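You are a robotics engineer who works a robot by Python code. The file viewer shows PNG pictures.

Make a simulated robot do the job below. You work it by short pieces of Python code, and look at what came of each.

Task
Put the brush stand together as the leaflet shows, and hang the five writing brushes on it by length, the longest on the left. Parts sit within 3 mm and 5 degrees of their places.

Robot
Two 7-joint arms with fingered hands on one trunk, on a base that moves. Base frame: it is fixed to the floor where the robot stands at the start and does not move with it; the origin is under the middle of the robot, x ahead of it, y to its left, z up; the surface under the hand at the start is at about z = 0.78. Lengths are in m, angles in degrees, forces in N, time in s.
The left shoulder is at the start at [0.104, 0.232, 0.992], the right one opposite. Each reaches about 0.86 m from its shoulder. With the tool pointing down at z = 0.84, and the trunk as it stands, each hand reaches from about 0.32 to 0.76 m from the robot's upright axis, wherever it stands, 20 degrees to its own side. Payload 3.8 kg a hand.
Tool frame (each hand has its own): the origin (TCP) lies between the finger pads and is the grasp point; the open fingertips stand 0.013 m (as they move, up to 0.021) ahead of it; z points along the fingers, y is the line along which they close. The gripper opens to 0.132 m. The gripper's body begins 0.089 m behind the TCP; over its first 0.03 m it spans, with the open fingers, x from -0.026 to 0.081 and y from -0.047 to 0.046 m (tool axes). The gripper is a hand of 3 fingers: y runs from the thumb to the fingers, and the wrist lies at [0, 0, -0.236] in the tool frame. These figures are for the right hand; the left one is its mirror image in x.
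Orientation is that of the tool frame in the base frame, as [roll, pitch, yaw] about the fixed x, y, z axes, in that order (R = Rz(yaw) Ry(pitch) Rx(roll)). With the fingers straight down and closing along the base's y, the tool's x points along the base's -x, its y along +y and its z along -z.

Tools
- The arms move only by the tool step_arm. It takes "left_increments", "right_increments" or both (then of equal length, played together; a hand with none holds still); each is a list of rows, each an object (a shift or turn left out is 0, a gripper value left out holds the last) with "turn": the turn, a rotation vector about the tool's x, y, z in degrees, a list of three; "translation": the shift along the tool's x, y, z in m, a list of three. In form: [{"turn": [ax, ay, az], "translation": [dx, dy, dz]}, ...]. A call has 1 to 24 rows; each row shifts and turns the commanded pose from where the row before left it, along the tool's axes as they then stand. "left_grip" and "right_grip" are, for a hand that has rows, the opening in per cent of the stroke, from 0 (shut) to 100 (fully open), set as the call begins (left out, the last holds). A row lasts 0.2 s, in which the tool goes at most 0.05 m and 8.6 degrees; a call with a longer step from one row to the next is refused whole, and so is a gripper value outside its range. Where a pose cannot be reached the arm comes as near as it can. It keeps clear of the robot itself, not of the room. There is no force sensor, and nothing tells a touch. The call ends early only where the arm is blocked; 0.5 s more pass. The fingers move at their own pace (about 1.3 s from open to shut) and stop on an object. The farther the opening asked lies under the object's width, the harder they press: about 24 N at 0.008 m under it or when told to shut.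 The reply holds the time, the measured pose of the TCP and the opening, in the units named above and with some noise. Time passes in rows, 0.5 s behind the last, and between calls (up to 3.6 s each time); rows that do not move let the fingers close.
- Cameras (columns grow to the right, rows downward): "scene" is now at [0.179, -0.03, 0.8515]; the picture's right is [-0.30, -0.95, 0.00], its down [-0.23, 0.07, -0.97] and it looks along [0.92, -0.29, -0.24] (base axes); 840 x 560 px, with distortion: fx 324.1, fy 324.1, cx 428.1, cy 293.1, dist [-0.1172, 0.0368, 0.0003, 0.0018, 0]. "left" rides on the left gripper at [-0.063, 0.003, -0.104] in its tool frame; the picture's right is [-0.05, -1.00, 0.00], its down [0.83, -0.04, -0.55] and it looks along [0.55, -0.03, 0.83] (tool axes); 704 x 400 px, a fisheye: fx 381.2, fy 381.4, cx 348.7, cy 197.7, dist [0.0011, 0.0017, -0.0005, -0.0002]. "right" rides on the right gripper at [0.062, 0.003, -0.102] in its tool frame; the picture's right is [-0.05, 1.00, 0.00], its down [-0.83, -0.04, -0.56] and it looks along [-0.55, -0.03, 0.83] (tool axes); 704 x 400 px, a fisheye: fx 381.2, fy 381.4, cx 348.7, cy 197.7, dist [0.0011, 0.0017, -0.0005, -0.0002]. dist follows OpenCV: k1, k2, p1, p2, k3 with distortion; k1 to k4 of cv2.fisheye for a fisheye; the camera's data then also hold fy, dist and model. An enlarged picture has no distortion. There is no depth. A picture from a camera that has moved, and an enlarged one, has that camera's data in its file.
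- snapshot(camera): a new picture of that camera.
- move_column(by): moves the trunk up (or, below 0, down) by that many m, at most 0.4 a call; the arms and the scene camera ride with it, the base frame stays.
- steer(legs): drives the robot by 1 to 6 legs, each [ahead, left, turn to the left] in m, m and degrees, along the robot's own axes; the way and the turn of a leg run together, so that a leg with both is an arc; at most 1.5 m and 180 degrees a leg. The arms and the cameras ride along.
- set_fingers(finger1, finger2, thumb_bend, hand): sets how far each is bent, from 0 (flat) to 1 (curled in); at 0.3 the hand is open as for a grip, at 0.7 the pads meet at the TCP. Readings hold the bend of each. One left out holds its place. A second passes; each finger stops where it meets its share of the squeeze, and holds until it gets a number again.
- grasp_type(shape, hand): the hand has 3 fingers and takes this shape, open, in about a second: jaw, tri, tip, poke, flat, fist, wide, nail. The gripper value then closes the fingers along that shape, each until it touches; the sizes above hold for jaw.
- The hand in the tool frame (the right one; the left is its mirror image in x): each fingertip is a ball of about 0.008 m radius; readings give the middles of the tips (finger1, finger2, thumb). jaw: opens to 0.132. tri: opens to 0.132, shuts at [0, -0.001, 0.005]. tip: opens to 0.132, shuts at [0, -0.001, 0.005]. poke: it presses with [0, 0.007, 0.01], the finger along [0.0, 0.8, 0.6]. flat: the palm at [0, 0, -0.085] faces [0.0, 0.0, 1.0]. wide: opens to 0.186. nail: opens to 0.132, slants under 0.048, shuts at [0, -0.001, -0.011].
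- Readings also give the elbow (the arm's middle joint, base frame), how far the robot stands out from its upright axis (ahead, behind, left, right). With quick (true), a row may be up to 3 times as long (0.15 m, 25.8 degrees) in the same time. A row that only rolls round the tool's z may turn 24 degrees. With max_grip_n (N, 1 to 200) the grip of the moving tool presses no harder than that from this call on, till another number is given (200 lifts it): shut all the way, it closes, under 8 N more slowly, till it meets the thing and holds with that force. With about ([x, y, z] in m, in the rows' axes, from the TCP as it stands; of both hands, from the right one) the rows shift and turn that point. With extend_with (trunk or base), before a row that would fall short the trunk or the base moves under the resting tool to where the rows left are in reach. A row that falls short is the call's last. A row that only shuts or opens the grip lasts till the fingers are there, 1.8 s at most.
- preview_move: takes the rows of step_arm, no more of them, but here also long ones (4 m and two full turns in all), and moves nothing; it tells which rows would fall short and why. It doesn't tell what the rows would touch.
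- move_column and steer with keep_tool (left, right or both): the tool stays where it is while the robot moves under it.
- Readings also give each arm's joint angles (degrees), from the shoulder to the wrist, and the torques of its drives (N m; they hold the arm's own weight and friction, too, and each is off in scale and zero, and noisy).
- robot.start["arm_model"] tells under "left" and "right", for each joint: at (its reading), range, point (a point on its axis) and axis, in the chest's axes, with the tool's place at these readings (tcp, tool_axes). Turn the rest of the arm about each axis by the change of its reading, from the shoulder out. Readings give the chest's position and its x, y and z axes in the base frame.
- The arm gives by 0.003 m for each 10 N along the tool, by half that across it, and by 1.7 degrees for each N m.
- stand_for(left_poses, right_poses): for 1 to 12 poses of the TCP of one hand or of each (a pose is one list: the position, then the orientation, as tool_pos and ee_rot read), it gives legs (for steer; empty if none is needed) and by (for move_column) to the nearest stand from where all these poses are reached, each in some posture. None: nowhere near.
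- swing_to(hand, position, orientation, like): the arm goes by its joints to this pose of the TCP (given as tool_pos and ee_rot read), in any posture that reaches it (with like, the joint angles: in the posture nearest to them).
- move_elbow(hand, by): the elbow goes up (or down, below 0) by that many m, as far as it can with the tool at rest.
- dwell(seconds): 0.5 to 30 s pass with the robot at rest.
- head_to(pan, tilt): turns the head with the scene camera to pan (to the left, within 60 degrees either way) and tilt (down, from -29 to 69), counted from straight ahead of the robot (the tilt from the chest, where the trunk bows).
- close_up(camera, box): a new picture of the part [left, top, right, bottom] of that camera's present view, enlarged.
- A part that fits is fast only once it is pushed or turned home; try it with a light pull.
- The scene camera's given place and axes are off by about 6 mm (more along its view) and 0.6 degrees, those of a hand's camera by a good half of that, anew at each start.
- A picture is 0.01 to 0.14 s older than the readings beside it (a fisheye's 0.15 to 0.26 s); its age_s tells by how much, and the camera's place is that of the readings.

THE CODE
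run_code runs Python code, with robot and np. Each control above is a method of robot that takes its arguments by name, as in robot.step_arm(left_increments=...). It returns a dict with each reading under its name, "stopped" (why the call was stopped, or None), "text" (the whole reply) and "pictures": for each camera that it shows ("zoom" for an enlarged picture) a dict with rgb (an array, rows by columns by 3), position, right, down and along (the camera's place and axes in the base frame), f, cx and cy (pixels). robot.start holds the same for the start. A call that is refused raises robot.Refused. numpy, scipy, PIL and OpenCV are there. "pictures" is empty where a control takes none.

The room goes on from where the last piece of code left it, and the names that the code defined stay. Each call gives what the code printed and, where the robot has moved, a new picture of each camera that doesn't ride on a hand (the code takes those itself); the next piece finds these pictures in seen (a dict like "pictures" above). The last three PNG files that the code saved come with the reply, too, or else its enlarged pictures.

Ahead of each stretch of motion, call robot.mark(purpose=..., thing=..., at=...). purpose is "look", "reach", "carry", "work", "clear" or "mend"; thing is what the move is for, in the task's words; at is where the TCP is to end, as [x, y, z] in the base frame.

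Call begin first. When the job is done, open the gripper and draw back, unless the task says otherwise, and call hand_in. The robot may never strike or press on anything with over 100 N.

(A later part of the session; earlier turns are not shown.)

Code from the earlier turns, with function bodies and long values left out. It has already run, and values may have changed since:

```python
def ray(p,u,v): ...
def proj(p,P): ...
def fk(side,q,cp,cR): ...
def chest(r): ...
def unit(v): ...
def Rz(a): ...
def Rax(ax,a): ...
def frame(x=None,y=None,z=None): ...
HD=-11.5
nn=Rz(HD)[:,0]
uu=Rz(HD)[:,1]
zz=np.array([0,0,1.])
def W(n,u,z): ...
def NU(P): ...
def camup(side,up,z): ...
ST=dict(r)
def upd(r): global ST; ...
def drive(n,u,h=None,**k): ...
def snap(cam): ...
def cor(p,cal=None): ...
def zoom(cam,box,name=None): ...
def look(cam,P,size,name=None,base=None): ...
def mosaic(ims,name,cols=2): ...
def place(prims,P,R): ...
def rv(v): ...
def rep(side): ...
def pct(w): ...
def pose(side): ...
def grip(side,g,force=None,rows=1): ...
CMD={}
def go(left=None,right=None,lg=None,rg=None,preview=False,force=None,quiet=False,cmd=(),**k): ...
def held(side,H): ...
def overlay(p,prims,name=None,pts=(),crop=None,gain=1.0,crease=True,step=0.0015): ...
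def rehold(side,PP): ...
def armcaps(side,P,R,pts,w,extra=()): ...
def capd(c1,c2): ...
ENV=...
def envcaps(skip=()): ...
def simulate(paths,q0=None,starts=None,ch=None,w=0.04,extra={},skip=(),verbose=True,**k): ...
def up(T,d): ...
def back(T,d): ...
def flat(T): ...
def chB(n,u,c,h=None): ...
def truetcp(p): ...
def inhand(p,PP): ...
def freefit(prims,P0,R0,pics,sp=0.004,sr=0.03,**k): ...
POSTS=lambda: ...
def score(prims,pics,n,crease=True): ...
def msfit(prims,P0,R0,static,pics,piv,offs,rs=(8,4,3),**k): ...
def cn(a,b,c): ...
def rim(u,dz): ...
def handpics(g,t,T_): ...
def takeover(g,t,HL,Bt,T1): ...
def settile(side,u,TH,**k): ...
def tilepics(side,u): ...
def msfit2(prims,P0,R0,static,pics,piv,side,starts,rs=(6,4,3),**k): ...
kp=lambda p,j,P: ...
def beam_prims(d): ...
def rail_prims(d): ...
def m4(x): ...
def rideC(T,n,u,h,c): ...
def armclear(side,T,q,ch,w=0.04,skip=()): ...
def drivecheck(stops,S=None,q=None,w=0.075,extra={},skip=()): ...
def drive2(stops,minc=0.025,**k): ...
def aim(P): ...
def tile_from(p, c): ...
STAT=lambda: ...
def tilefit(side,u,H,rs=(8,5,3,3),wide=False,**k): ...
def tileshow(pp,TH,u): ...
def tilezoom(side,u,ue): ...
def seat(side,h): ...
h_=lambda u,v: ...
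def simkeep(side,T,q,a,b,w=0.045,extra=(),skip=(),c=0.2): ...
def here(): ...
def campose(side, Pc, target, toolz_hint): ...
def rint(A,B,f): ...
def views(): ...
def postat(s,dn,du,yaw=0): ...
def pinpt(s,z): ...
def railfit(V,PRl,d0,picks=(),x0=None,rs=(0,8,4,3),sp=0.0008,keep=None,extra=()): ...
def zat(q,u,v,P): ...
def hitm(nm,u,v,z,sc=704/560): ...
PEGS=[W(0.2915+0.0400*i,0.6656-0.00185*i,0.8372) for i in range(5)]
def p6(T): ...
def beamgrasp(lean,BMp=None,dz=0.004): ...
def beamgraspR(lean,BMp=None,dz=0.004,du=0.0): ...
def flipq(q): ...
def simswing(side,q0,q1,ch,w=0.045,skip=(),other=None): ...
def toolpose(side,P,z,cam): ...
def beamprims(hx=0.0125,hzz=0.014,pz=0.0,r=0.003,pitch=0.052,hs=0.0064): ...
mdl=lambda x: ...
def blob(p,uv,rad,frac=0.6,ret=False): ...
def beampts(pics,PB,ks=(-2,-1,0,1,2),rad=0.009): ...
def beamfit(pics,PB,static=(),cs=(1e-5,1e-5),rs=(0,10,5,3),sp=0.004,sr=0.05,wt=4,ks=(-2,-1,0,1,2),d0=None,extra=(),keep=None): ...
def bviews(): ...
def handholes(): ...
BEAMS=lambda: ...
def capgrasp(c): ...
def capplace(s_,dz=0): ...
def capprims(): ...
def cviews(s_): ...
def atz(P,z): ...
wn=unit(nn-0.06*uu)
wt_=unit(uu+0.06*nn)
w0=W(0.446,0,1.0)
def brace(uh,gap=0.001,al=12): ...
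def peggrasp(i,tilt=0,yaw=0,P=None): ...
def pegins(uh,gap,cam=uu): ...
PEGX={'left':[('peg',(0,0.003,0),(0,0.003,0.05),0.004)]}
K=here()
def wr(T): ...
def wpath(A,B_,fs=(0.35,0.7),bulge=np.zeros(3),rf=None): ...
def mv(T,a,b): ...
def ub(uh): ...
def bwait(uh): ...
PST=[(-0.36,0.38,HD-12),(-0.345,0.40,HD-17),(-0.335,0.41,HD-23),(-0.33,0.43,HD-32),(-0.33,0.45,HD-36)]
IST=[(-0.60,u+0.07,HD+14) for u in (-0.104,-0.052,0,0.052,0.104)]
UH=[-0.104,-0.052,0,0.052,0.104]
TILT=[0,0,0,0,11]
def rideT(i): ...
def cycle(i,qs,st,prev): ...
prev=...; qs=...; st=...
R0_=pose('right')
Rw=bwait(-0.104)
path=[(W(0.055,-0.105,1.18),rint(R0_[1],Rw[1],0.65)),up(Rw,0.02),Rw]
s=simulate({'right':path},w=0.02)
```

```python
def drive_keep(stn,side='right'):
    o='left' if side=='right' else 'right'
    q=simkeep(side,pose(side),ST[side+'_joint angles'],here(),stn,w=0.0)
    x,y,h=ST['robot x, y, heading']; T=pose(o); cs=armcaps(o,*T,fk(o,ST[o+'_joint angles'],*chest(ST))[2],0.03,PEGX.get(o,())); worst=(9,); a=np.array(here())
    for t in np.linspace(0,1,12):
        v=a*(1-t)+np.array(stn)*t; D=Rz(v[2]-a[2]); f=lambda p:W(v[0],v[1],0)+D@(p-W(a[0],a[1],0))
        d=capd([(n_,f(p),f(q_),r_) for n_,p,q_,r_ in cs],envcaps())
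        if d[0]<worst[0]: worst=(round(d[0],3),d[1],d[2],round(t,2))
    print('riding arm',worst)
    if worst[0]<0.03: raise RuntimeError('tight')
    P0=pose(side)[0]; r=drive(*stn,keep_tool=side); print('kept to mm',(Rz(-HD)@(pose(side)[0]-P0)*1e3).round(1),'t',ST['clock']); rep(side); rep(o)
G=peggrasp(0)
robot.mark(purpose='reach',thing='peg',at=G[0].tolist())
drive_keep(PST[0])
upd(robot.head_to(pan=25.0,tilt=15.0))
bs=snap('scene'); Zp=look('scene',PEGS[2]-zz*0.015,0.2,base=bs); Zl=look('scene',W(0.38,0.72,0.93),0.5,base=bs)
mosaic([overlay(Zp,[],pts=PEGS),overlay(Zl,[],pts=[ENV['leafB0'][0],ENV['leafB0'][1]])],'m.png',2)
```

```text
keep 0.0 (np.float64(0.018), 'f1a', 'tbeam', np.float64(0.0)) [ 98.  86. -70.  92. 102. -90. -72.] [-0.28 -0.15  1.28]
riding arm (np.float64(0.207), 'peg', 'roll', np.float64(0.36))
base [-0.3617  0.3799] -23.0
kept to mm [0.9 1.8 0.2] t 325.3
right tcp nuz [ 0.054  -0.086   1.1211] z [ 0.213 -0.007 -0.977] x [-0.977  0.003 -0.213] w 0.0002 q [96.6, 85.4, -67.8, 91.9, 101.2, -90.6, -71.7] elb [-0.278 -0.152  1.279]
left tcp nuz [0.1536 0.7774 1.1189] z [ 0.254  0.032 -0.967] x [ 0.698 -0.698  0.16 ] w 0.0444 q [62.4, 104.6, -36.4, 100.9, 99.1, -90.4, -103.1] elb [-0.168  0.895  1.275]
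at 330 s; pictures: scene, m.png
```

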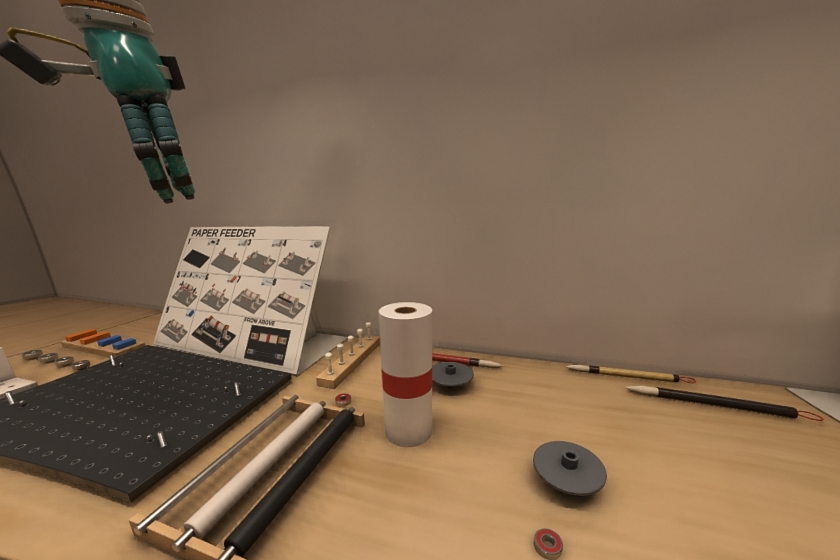

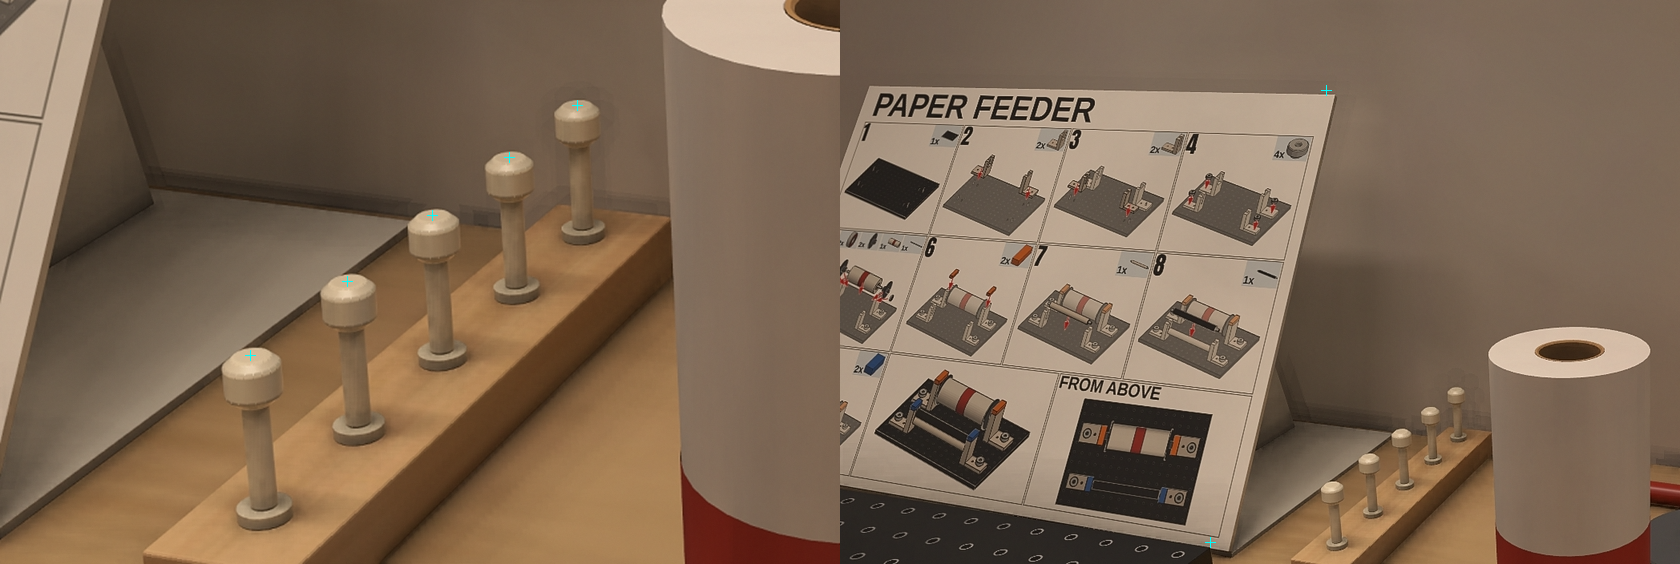

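```python
ENV['leafBe']=(W(0.296,0.741,0.78),W(0.436,0.733,1.044),0.003)
PEGM=[('cyl',(0,0,-0.0058),np.eye(3),(0.00625,0.00625,0.0037)),('circ',(0,0,0),np.eye(3),(0.004,0.004,0)),('cyl',(0,0,-0.0236),np.eye(3),(0.0028,0.0028,0.0125)),('cyl',(0,0,-0.0374),np.eye(3),(0.006,0.006,0.00125))]
YAW=[25,25,25,25,0]
G=peggrasp(0,0,YAW[0]); L0=pose('left')
path=[(G[0]+zz*0.14-nn*0.03+uu*0.01,rint(L0[1],G[1],0.9)),up(G,0.07),up(G,0.03)]
a=simulate({'left':path+[G]},w={'left':0.022,'right':0},skip=('pegs','pegs2','holder','tbeam','capR'))
if a['env'][0]>0.015 and a['err']<0.001:
    e=go(left=path,lg=pct(0.022))
    Zh=look('left',PEGS[0]-zz*0.015,0.06); L53=snap('left')
    mosaic([overlay(Zh,place(PEGM,PEGS[0],np.eye(3))),overlay(L53,[],pts=PEGS)],'m.png',2)
```

```text
n 14 ikerr 0.0 env (np.float64(0.038), 'right', 'thc', 'postR', 0) self (np.float64(0.351), 'upper', 'upper', 10) margin {'left': (17, 6)} {'left': ([68.0, 54.0, -55.0, 52.0, 78.0, -84.0, -44.0], [0.0, 0.75, 1.11])}
left tcp nuz [0.293  0.6691 0.8654] z [-0.001 -0.001 -1.   ] x [ 0.907  0.422 -0.001] w 0.0213 q [68.1, 54.4, -48.8, 52.6, 75.1, -88.6, -44.2] elb [0.004 0.747 1.119]
   err mm [ 2.8  0.8 -0.3] deg [-0.05  0.05 -0.07] tq [15.65, 9.05, 4.76, 1.6, -0.01, 0.06, 0.05] t 336.6
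at 339 s; pictures: scene, m.png
```

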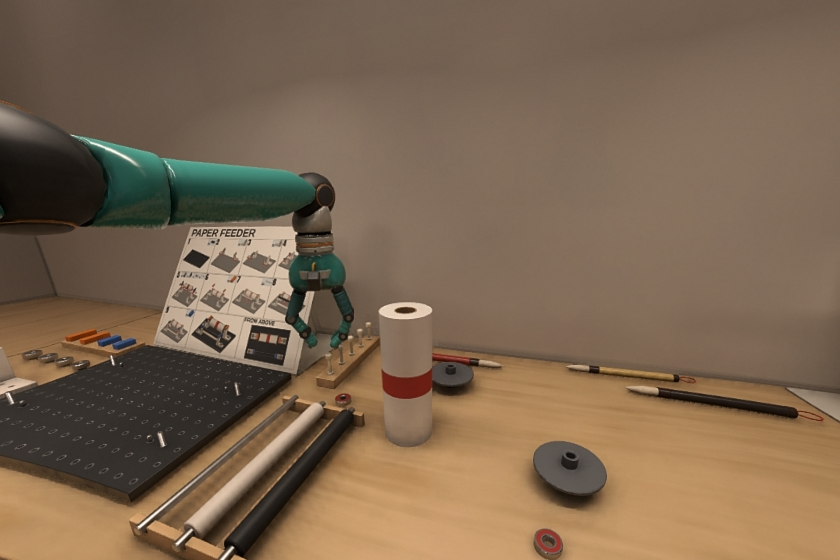

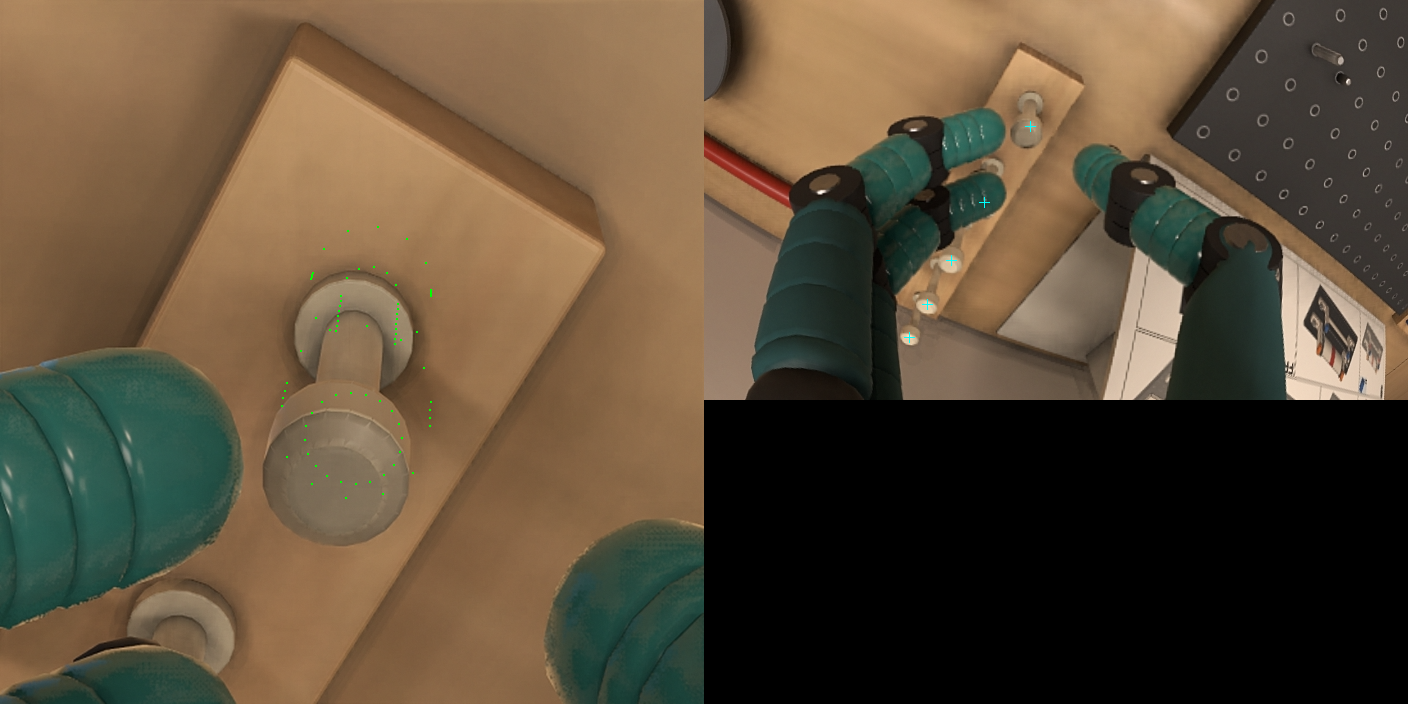

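```python
Zh2=look('left',PEGS[3]-zz*0.01,0.075)
Zs=look('scene',PEGS[0]+zz*0.005,0.13)
def tipprims(side):
    P,R=pose(side); return [P+R@np.array(t) for t in ST[side+'_fingertips']]
def ballcirc(p,C,r=0.008):
    d=unit(cor(p)['position']-C); return ('circ',C,frame(x=np.cross(d,zz+0.1*nn),z=d),(r,r,0))
mosaic([overlay(Zh2,sum([place(PEGM,p_,np.eye(3)) for p_ in PEGS],[]),gain=1.2),overlay(Zs,[ballcirc(Zs,c) for c in tipprims('left')]+place(PEGM,PEGS[0],np.eye(3)),gain=1.2)],'m.png',2)
print(Zh['f'],Zh2['f'],ST['left_fingertips'])
```

```text
1722.2 1705.4 [[-0.0124, 0.0195, 0.0049], [0.0128, 0.0192, 0.0048], [0.0001, -0.02, 0.0037]]
at 342 s; pictures: m.png
```

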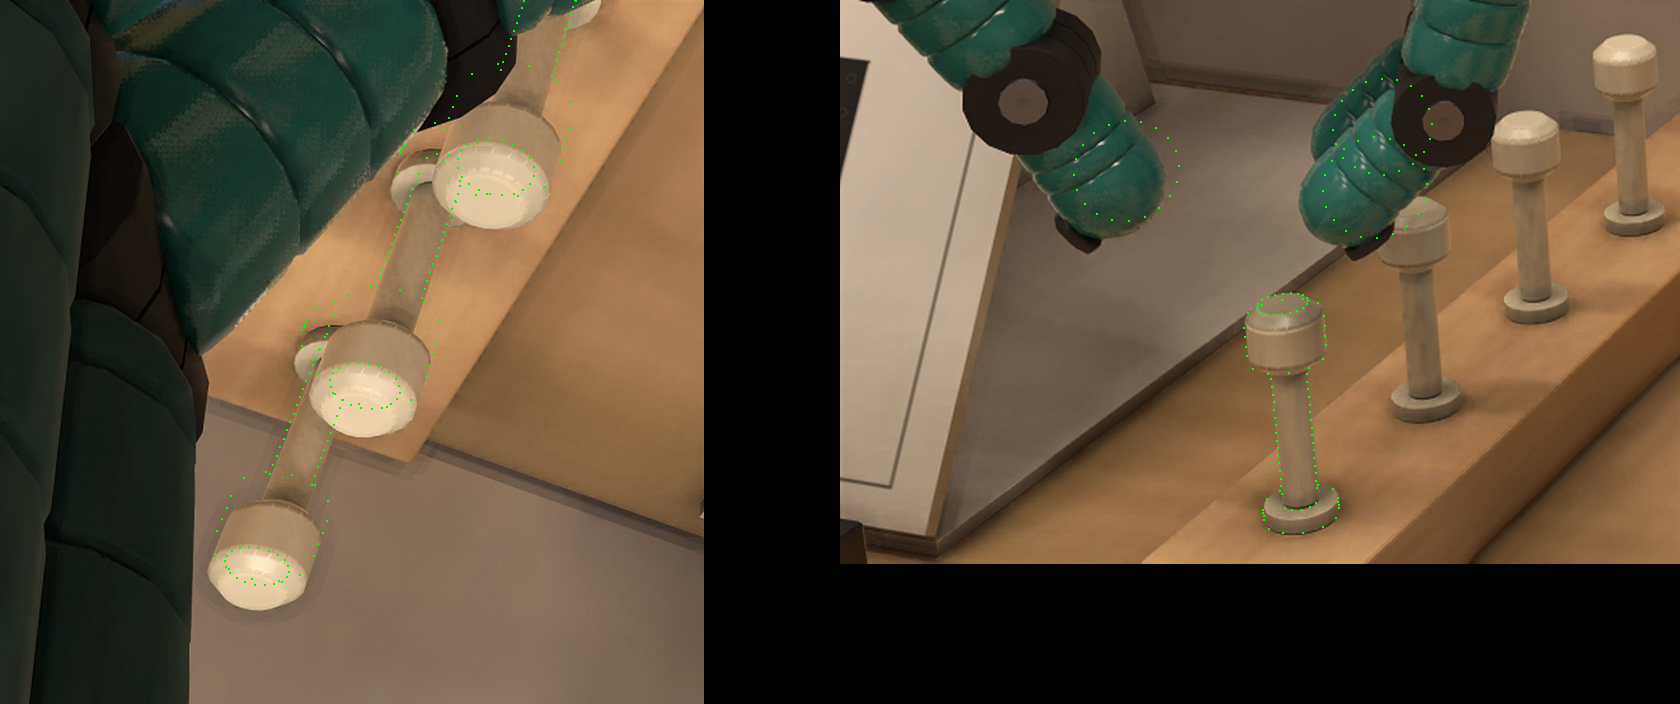

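```python
from scipy.optimize import least_squares
def offfit(obs,sig=(0.01,0.01,0.003)):
    # obs: (pic,u,v,X): common shift d with X+d seen at u,v
    f=lambda d: np.concatenate([proj(cor(p),[X+d])[0]-[u,v] for p,u,v,X in obs]+[d/np.array(sig)*2])
    s=least_squares(f,np.zeros(3),x_scale=1e-3); print('shift nuz mm',(Rz(-HD)@s.x*1e3).round(2),'res',s.fun[:-3].round(1)); return s.x
dL=offfit([(Zh,336,488,PEGS[0]),(Zh,354,335,PEGS[0]-zz*0.0362),(Zh2,490,201,PEGS[2]),(Zh2,362,409,PEGS[3]),(Zh2,256,585,PEGS[4])])
```

```text
shift nuz mm [ 4.71  0.78 -0.32] res [ 1.1  0.3  2.6  2.6 -1.3 -4.2 -1.6  0.6 -1.7  0.6]
at 342 s; pictures: none, as the robot has not moved
```

```python
def peggrasp(i,tilt=0,yaw=0,P=None):
    R=Rax(uu,-tilt)@Rz(yaw)@camup('left',-nn,-zz); P=PEGS[i] if P is None else P
    return (P-zz*0.006-R[:,2]*0.0043-R[:,1]*0.0022,R)
G=peggrasp(0,0,YAW[0],PEGS[0]+dL)
e=go(left=[up(G,0.014),G],v=0.012)
Zg=zoom('left',[265,95,415,245]); Zs=look('scene',PEGS[0]-zz*0.005,0.09)
mosaic([overlay(Zg,[ballcirc(Zg,c) for c in tipprims('left')],pts=[PEGS[0]+dL]),overlay(Zs,[],gain=1.2)],'m.png',2)
```

```text
left tcp nuz [0.2938 0.6666 0.8357] z [ 0.001 -0.001 -1.   ] x [ 0.907  0.421 -0.   ] w 0.0213 q [67.5, 52.3, -51.3, 49.0, 75.5, -84.7, -45.7] elb [0.007 0.738 1.107]
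   err mm [-1.5 -1.7  0.5] deg [-0.08 -0.03 -0.13] tq [16.44, 8.42, 4.27, 0.99, -0.06, 0.05, 0.04] t 345.6
at 348 s; pictures: scene, m.png
```

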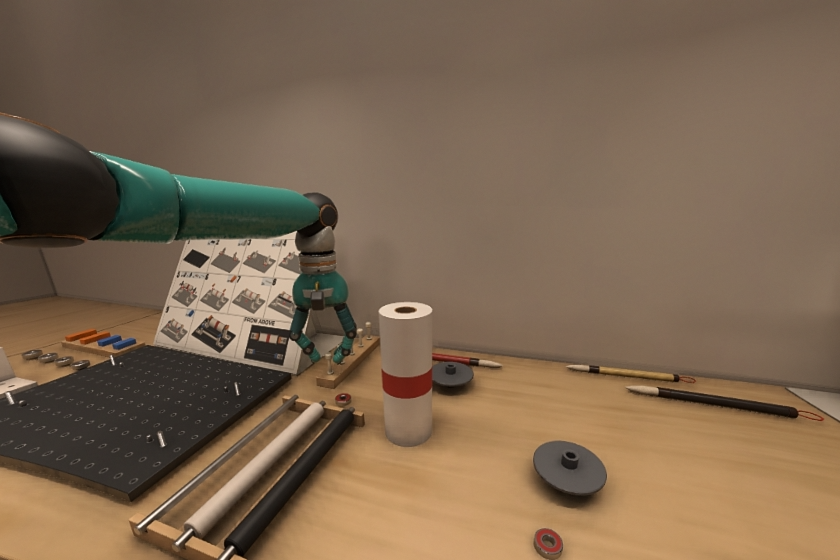

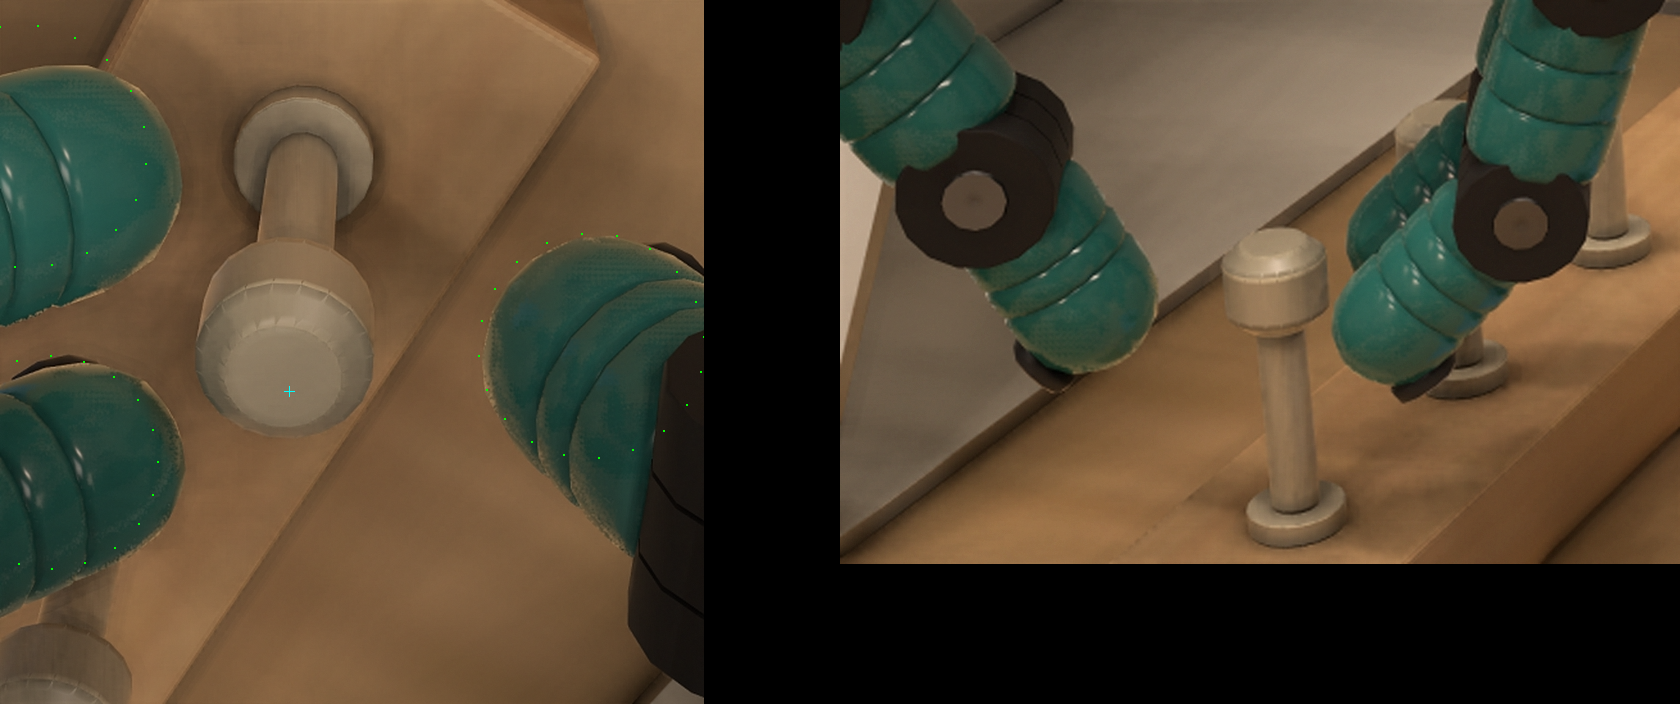

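```python
grip('left',0,force=6); rep('left')
Zg=zoom('left',[265,95,415,245]); Zs=look('scene',PEGS[0]-zz*0.005,0.09)
mosaic([overlay(Zg,[],pts=[PEGS[0]+dL]),overlay(Zs,[],gain=1.2)],'m.png',2)
```

```text
left width 0.0019 [[-0.012, 0.0087, 0.0053], [0.0124, 0.0084, 0.005], [-0.0002, -0.01, 0.0037]] [0.69, 0.7, 0.69]
left tcp nuz [0.2939 0.6667 0.8358] z [ 0.001 -0.002 -1.   ] x [0.907 0.421 0.   ] w 0.0019 q [67.6, 52.3, -51.3, 49.0, 75.5, -84.7, -45.6] elb [0.007 0.738 1.107]
at 353 s; pictures: scene, m.png
```

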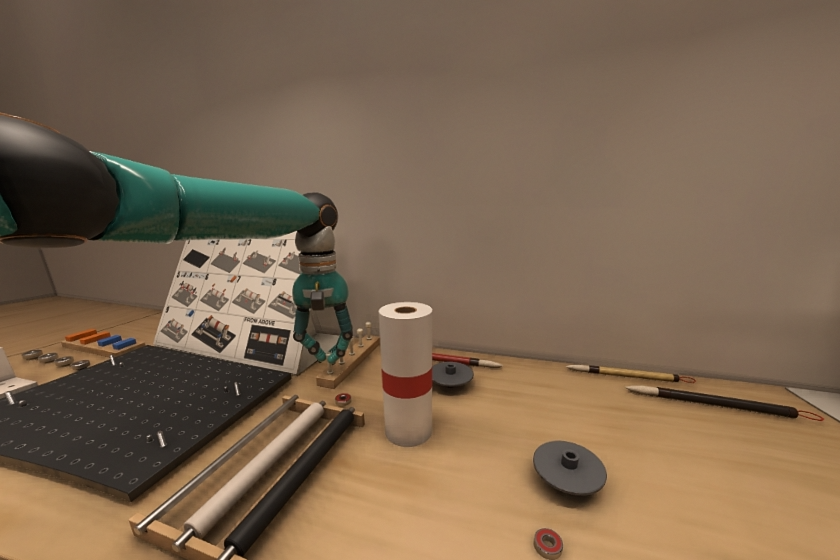

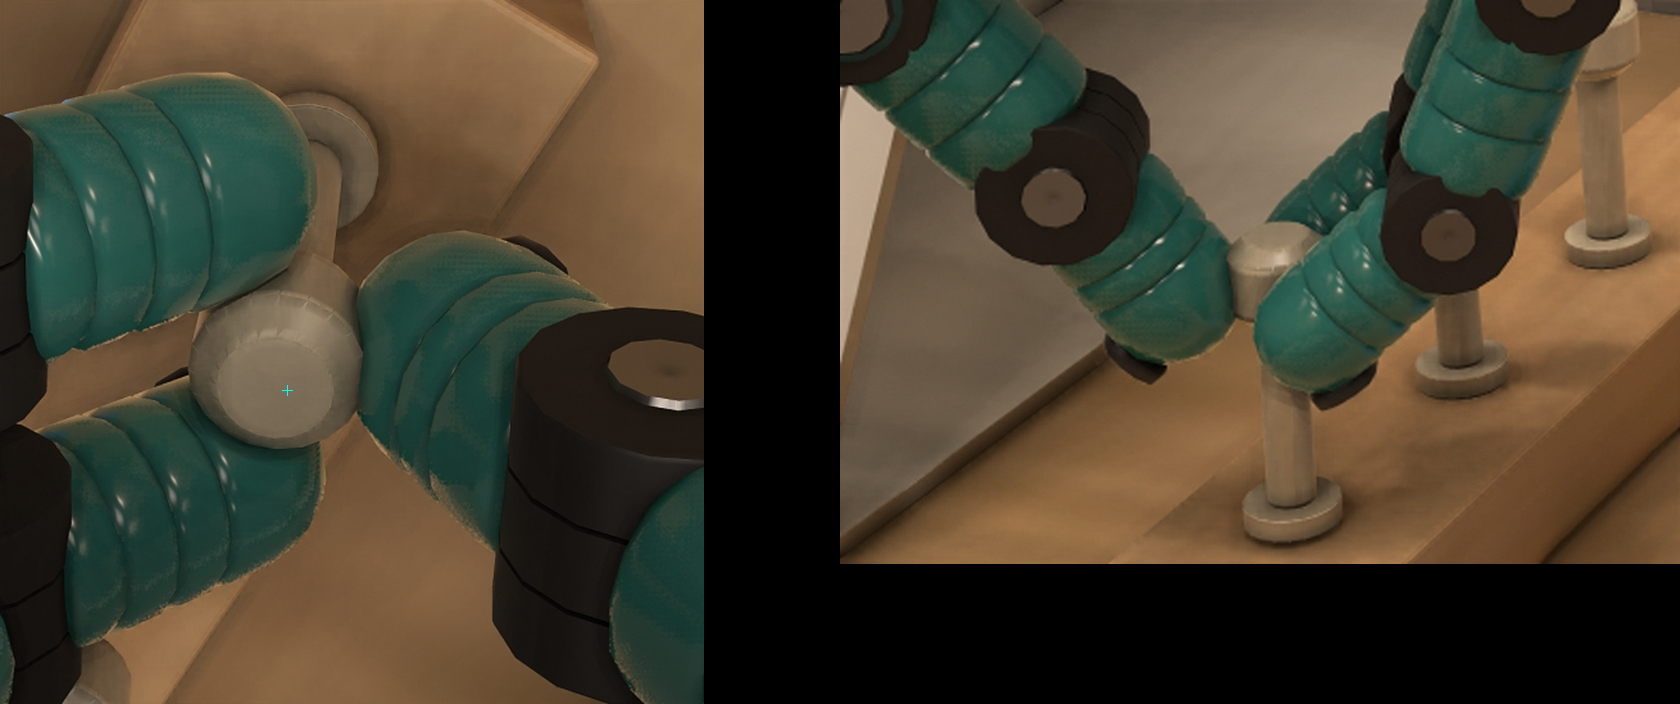

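```python
robot.mark(purpose='carry',thing='peg',at=pegins(-0.104,-0.014)[0].tolist())
P0=CMD['left']
e=go(left=[up(P0,0.045)],cmd=True,v=0.012)
print(ST['left_fingertips'])
Zg=zoom('left',[265,75,415,225]); Zs=look('scene',PEGS[0]+zz*0.022,0.11)
mosaic([overlay(Zg,[]),overlay(Zs,[],gain=1.2)],'m.png',2)
```

```text
left tcp nuz [0.2944 0.6672 0.8789] z [-0.    -0.001 -1.   ] x [ 0.907  0.421 -0.001] w 0.0018 q [70.0, 55.1, -49.9, 52.6, 76.2, -89.5, -44.0] elb [0.005 0.747 1.127]
   err mm [-0.9 -1.1 -1.3] deg [-0.07  0.02 -0.09] tq [16.56, 8.44, 4.82, 1.09, 0.03, -0.09, -0.01] t 355.4
[[-0.012, 0.0087, 0.0053], [0.0124, 0.0084, 0.005], [-0.0005, -0.0096, 0.0038]]
at 358 s; pictures: scene, m.png
```

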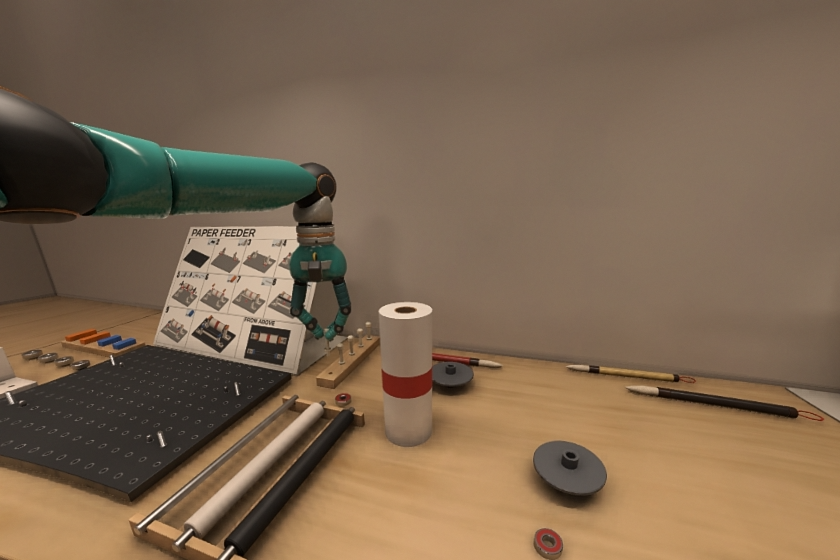

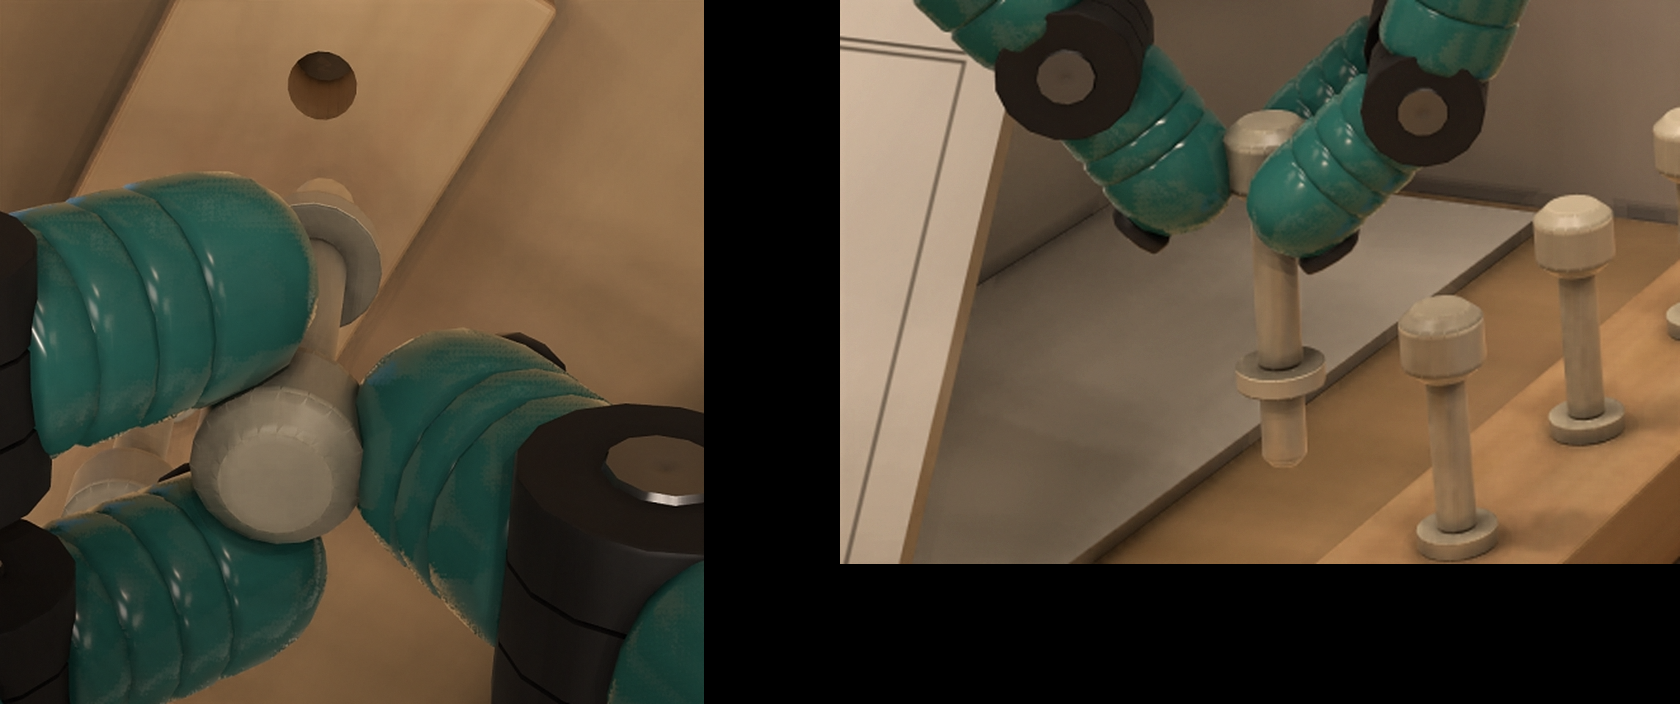

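```python
def ring(z,r): return ('circ',(0,0,z),np.eye(3),(r,r,0))
PEGM=[('cyl',(0,0,-0.0058),np.eye(3),(0.00625,0.00625,0.0037)),ring(0,0.0041),('cyl',(0,0,-0.0236),np.eye(3),(0.003,0.003,0.0125)),('cyl',(0,0,-0.0374),np.eye(3),(0.006,0.006,0.00125)),('cyl',(0,0,-0.0442),np.eye(3),(0.003,0.003,0.0055))]
PEGL=0.0507
def circfit(p,uvs,C0,ax,r):
    # residuals for rim points of a circle
    q=cor(p); out=[]
    for u,v in uvs:
        d=ray(q,u,v); t=((C0-q['position'])@ax)/(d@ax); out.append(np.linalg.norm(q['position']+d*t-C0)-r)
    return np.array(out)
def pegfit(rims,pts,P0,ax0,sigP=(0.002,0.002,0.002),sigA=0.05,scene_shift=None,ss=0.001):
    e1=unit(np.cross(ax0,nn+0.3*uu+0.2*zz)); e2=np.cross(ax0,e1)
    def f(x):
        P=P0+e1*x[0]+e2*x[1]+ax0*x[2]; a=unit(ax0+e1*x[3]+e2*x[4]); o=[]
        for p,uvs,z,r in rims: o.append(circfit(p,uvs,P+a*z,a,r)/0.00008)
        for p,u,v,z in pts:
            sh=(scene_shift+x[5:8]) if p['cam']=='scene' else 0
            o.append((proj(cor(p),[P+a*z-sh])[0]-[u,v])/1.5)
        return np.concatenate(o+[x[:3]/np.array(sigP),x[3:5]/sigA,x[5:8]/ss])
    s=least_squares(f,np.zeros(8),x_scale=1e-3); x=s.x
    print('res',s.fun.round(1)); return P0+e1*x[0]+e2*x[1]+ax0*x[2],frame(x=e1,z=unit(ax0+e1*x[3]+e2*x[4]))
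Pl,Rl=pose('left')
rims=[(Zg,[(191,462),(276,543),(362,462),(281,389)],-0.0021,0.00625),(Zg,[(381,262),(350,213),(318,204),(365,306),(343,324)],-0.03615,0.006)]
pts=[(Zg,274,486,0),(Zs,427,126,0),(Zs,440,369,-0.03615),(Zs,444,459,-PEGL)]
PG=pegfit(rims,pts,Pl+Rl@np.array([0,0.003,-0.002]),zz,scene_shift=dL)
Hp=rehold('left',PG); print('head top in tool mm',(Hp[0]*1e3).round(2),'axis',(-Hp[1][:,2]).round(4),'tip',((Hp[0]-Hp[1][:,2]*PEGL)*1e3).round(2))
mosaic([overlay(Zg,place(PEGM,*PG),step=0.0007),overlay(Zs,place(PEGM,PG[0]-dL,PG[1]),gain=1.2,step=0.0007)],'m.png',2)
```

```text
res [-2.1  0.9 -2.3  1.5  1.   1.3 -1.5 -1.7  0.   0.1 -1.3  0.2 -1.9 -0.3 -1.   0.2  3.1  0.4 -0.7 -0.3 -0.6 -0.5 -1.1 -0.5 -0.5]
head top in tool mm [ 1.5   2.33 -1.45] axis [-0.017  -0.0348  0.9993] tip [ 0.64  0.56 49.22]
at 358 s; pictures: m.png
```

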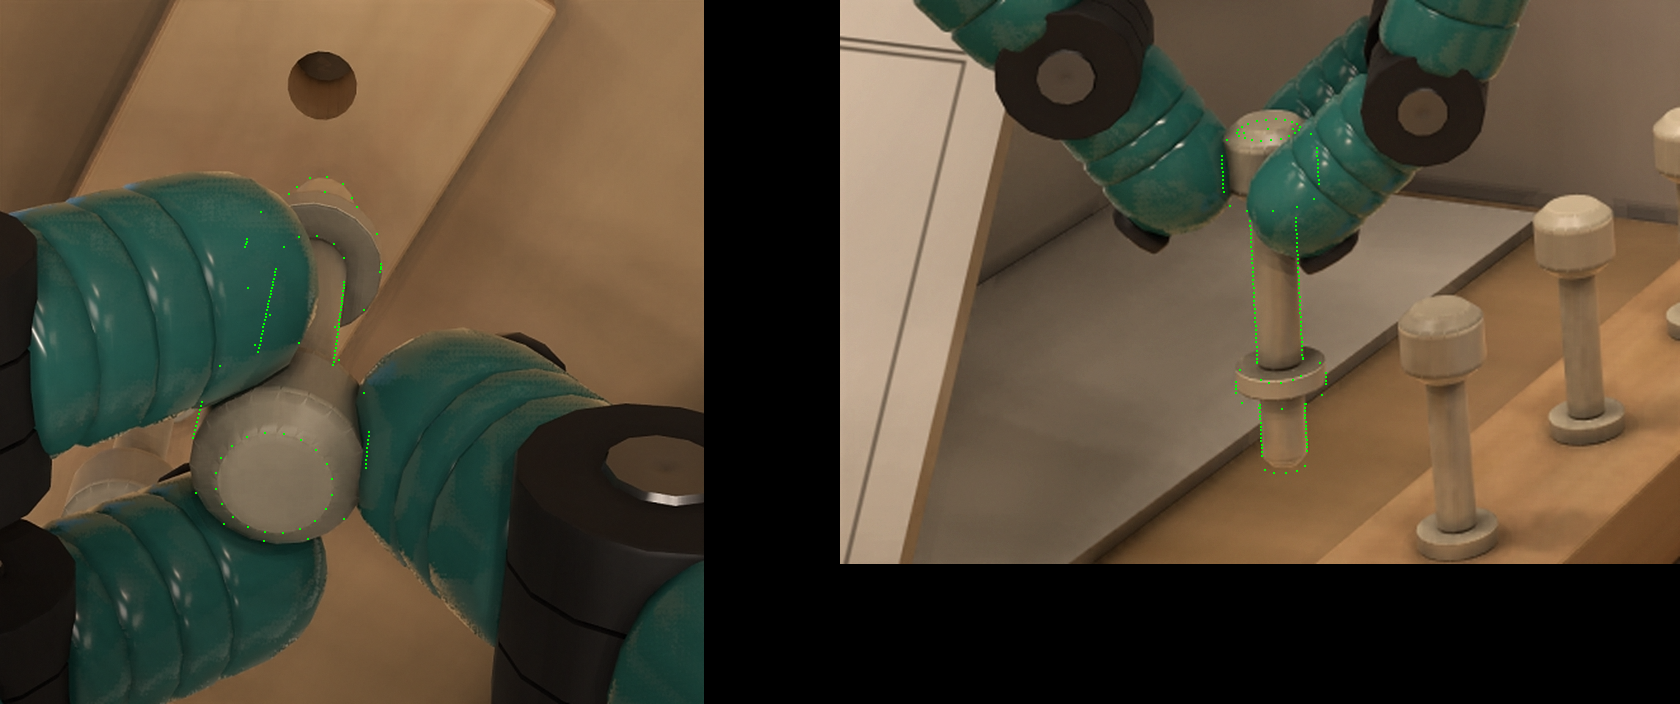

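```python
PEGM[0]=('cyl',(0,0,-0.0058),np.eye(3),(0.00605,0.00605,0.0037))
def align(a,b):
    v=np.cross(a,b); s_=np.linalg.norm(v); return np.eye(3) if s_<1e-9 else rv(v/s_*np.arctan2(s_,a@b))
def pegtool(hole,gap,Hp,axis=None):
    axis=nn if axis is None else axis
    R0=camup('left',uu,nn); R=align(R0@(-Hp[1][:,2]),axis)@R0
    return (hole-axis*gap-R@(Hp[0]-Hp[1][:,2]*PEGL),R)
HOLE=lambda uh: W(-0.012,uh,1.105)
def rideT(i):
    G=peggrasp(i,0,YAW[0]); return (G[0]+zz*0.21-nn*0.10-uu*0.06,G[1])
path=[(CMD['left'][0]+zz*0.06-nn*0.015,CMD['left'][1]),rideT(0)]
e=go(left=path)
drive_keep(IST[0])
upd(robot.head_to(pan=-25.0,tilt=2.0))
Zg2=zoom('left',[265,75,415,225])
mosaic([overlay(Zg2,place(PEGM,*held('left',Hp)),step=0.0007),overlay(snap('right'),BEAMS())],'m.png',2)
```

```text
left tcp nuz [0.1891 0.6063 1.0477] z [-0.001 -0.001 -1.   ] x [ 0.908  0.419 -0.001] w 0.0021 q [80.0, 72.0, -51.4, 90.1, 93.3, -103.3, -16.4] elb [-0.021  0.804  1.212]
   err mm [-1.4 -1.3  2.2] deg [-0.07  0.04 -0.21] tq [14.41, 7.06, 6.58, -0.01, 0.12, -0.11, 0.0] t 361.8
keep 0.0 (np.float64(0.019), 'f1a', 'tbeam', np.float64(0.0)) [108.  49. -76.  61.  93. -93. -41.] [-0.2  -0.29  1.29]
riding arm (np.float64(0.079), 'peg', 'roll', np.float64(0.18))
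base [-0.6005 -0.0276] 2.3
kept to mm [ 1.2 -0.5 -1.1] t 373.4
right tcp nuz [ 0.0552 -0.0866  1.12  ] z [ 0.207 -0.004 -0.978] x [-0.978  0.001 -0.207] w 0.0002 q [107.3, 49.1, -73.5, 60.9, 91.3, -94.6, -41.2] elb [-0.205 -0.291  1.282]
left tcp nuz [-0.2004  0.4109  1.0463] z [-0.  0. -1.] x [0.636 0.772 0.   ] w 0.0021 q [80.2, 72.2, -51.1, 90.4, 93.4, -103.4, -16.3] elb [-0.477  0.498  1.212]
at 378 s; pictures: scene, m.png
```

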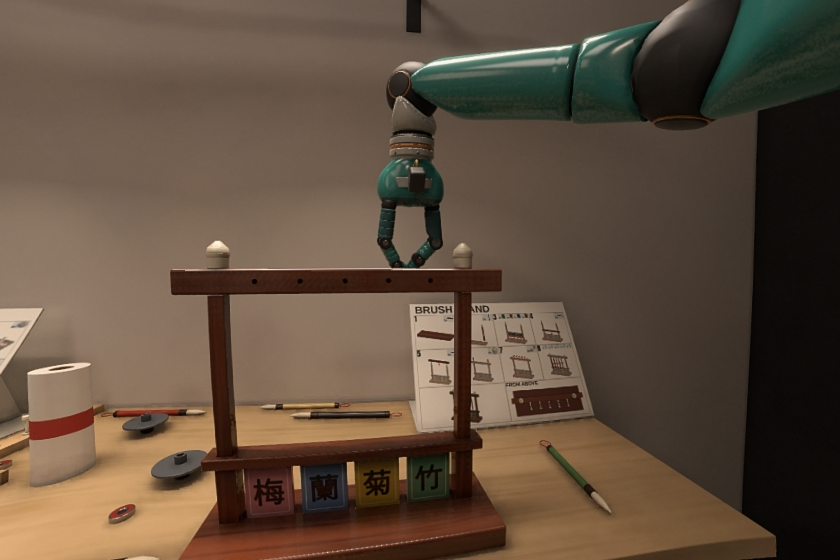

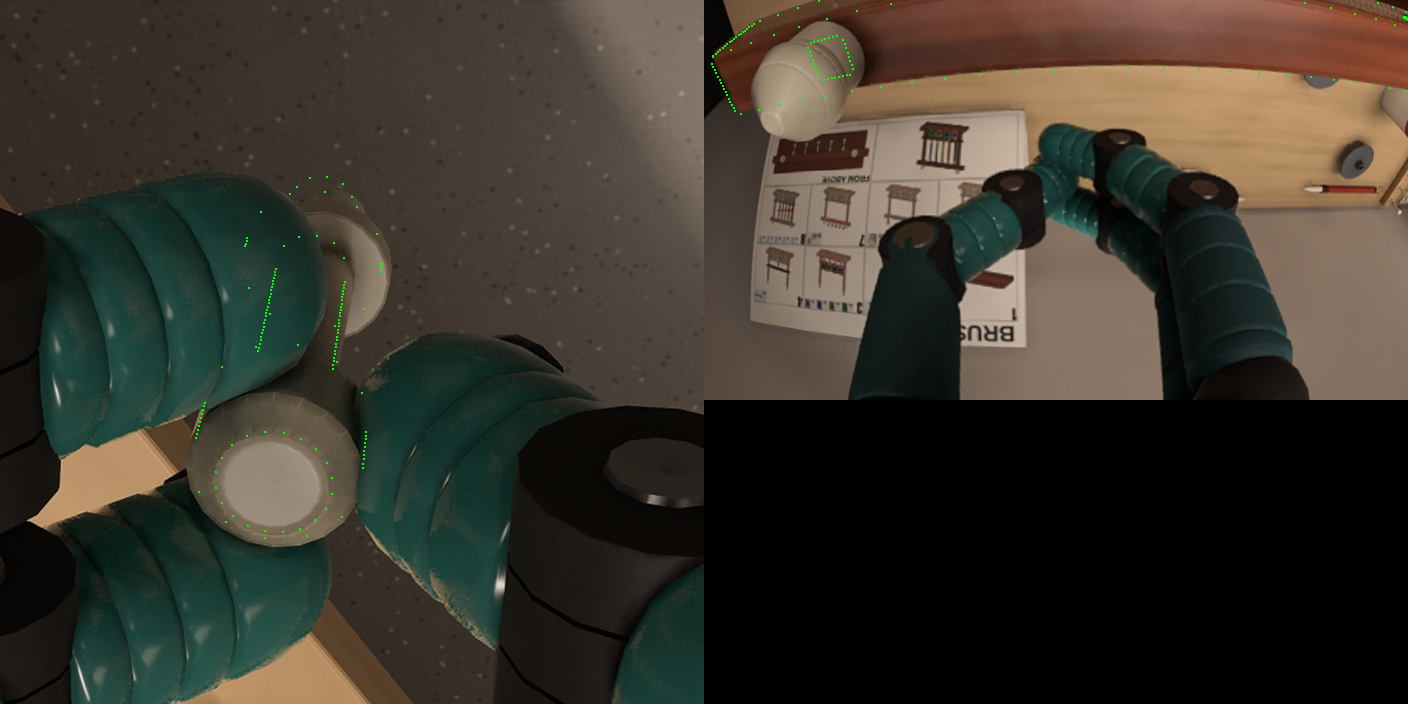

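```python
def pegrefit(p,head,rim_c,Hp,rim_h=None):
    PG0=held('left',Hp)
    rims=[(p,rim_c,-0.03615,0.006)]+([(p,rim_h,-0.0021,0.00605)] if rim_h else [])
    e1=pose('left')[1][:,0]; ax0=PG0[1][:,2]; e2=unit(np.cross(ax0,e1)); e1=np.cross(e2,ax0)
    def f(x):
        P=PG0[0]+e1*x[0]+e2*x[1]+ax0*x[2]; a=unit(ax0+e1*x[3]+e2*x[4])
        o=[circfit(p_,uvs,P+a*z,a,r)/0.00008 for p_,uvs,z,r in rims]
        if head: o.append((proj(cor(p),[P])[0]-head)/1.5)
        return np.concatenate(o+[x[:3]/np.array([0.002,0.002,0.0002]),x[3:5]/0.1])
    s=least_squares(f,np.zeros(5),x_scale=1e-3); x=s.x
    H=rehold('left',(PG0[0]+e1*x[0]+e2*x[1]+ax0*x[2],frame(x=e1,z=unit(ax0+e1*x[3]+e2*x[4]))))
    print('res',s.fun.round(1),'head',(H[0]*1e3).round(2),'axis deg',np.degrees(-H[1][:2,2]).round(2),'tip',((H[0]-H[1][:,2]*PEGL)*1e3).round(2)); return H
Hp=pegrefit(Zg2,(271,485),[(391,272),(347,335),(372,230),(325,212),(378,311)],Hp)
uh=-0.104; L=pose('left'); pre=pegtool(HOLE(uh),0.045,Hp); T=pegtool(HOLE(uh),0.012,Hp)
pl=wpath(L,pre,rf=(0.25,0.7))+[T]; pr=[brace(ub(uh),0.004)]
c=simulate({'left':pl,'right':pr},w={'left':0.004,'right':0.0},extra=PEGX,skip=('tbeam',))
if c['err']<0.001 and c['self'][0]>0.02 and c['env'][0]>0.01:
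    e=go(left=pl,right=pr)
    def pviews(uh):
        return [zoom('left',[265,65,415,215]),zoom('right',[235,0,385,150])]
    V=pviews(uh); 
    mosaic([overlay(V[0],place(PEGM,*held('left',Hp))+BEAMS(),step=0.0007,gain=1.2),overlay(V[1],BEAMS(),gain=1.3),overlay(snap('left'),BEAMS()),overlay(snap('right'),BEAMS())],'m.png',2)
```

```text
res [ 0.4  0.4  1.8 -2.  -1.9  0.2  0.1  0.1 -0.1 -0.1 -0.1 -0.3] head [ 1.68  2.54 -1.41] axis deg [-0.11 -3.83] tip [ 1.58 -0.85 49.18]
n 23 ikerr 0.0 env (np.float64(0.016), 'right', 'thc', 'capR', 22) self (np.float64(0.045), 'peg', 'f1tip', 22) margin {'left': (8, 6), 'right': (21, 6)} {'left': ([129.0, 6.0, -107.0, 99.0, 27.0, -89.0, -49.0], [-0.33, 0.13, 1.31]), 'right': ([109.0, 52.0, -77.0, 68.0, 95.0, -92.0, -37.0], [-0.21, -0.3, 1.29])}
left tcp nuz [-0.0737 -0.1033  1.1077] z [ 0.998 -0.003 -0.068] x [-0.003 -1.     0.004] w 0.0027 q [127.3, 6.3, -105.6, 99.4, 25.5, -89.5, -50.1] elb [-0.323  0.133  1.305]
   err mm [-0.6 -1.   0.3] deg [-0.24  0.05 -0.07] tq [13.09, 8.14, 4.22, -2.1, -0.82, -0.53, 0.02] t 386.2
right tcp nuz [ 0.0364 -0.0873  1.115 ] z [ 0.207 -0.005 -0.978] x [-0.978  0.    -0.207] w 0.0002 q [106.6, 51.9, -72.8, 68.0, 91.5, -94.6, -37.0] elb [-0.204 -0.305  1.283]
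   err mm [-2.1 -1.3  1. ] deg [-0.26  0.05 -0.07] tq [16.59, 4.83, 6.07, -0.85, -0.18, 0.06, -0.08] t 386.2
at 390 s; pictures: scene, m.png
```

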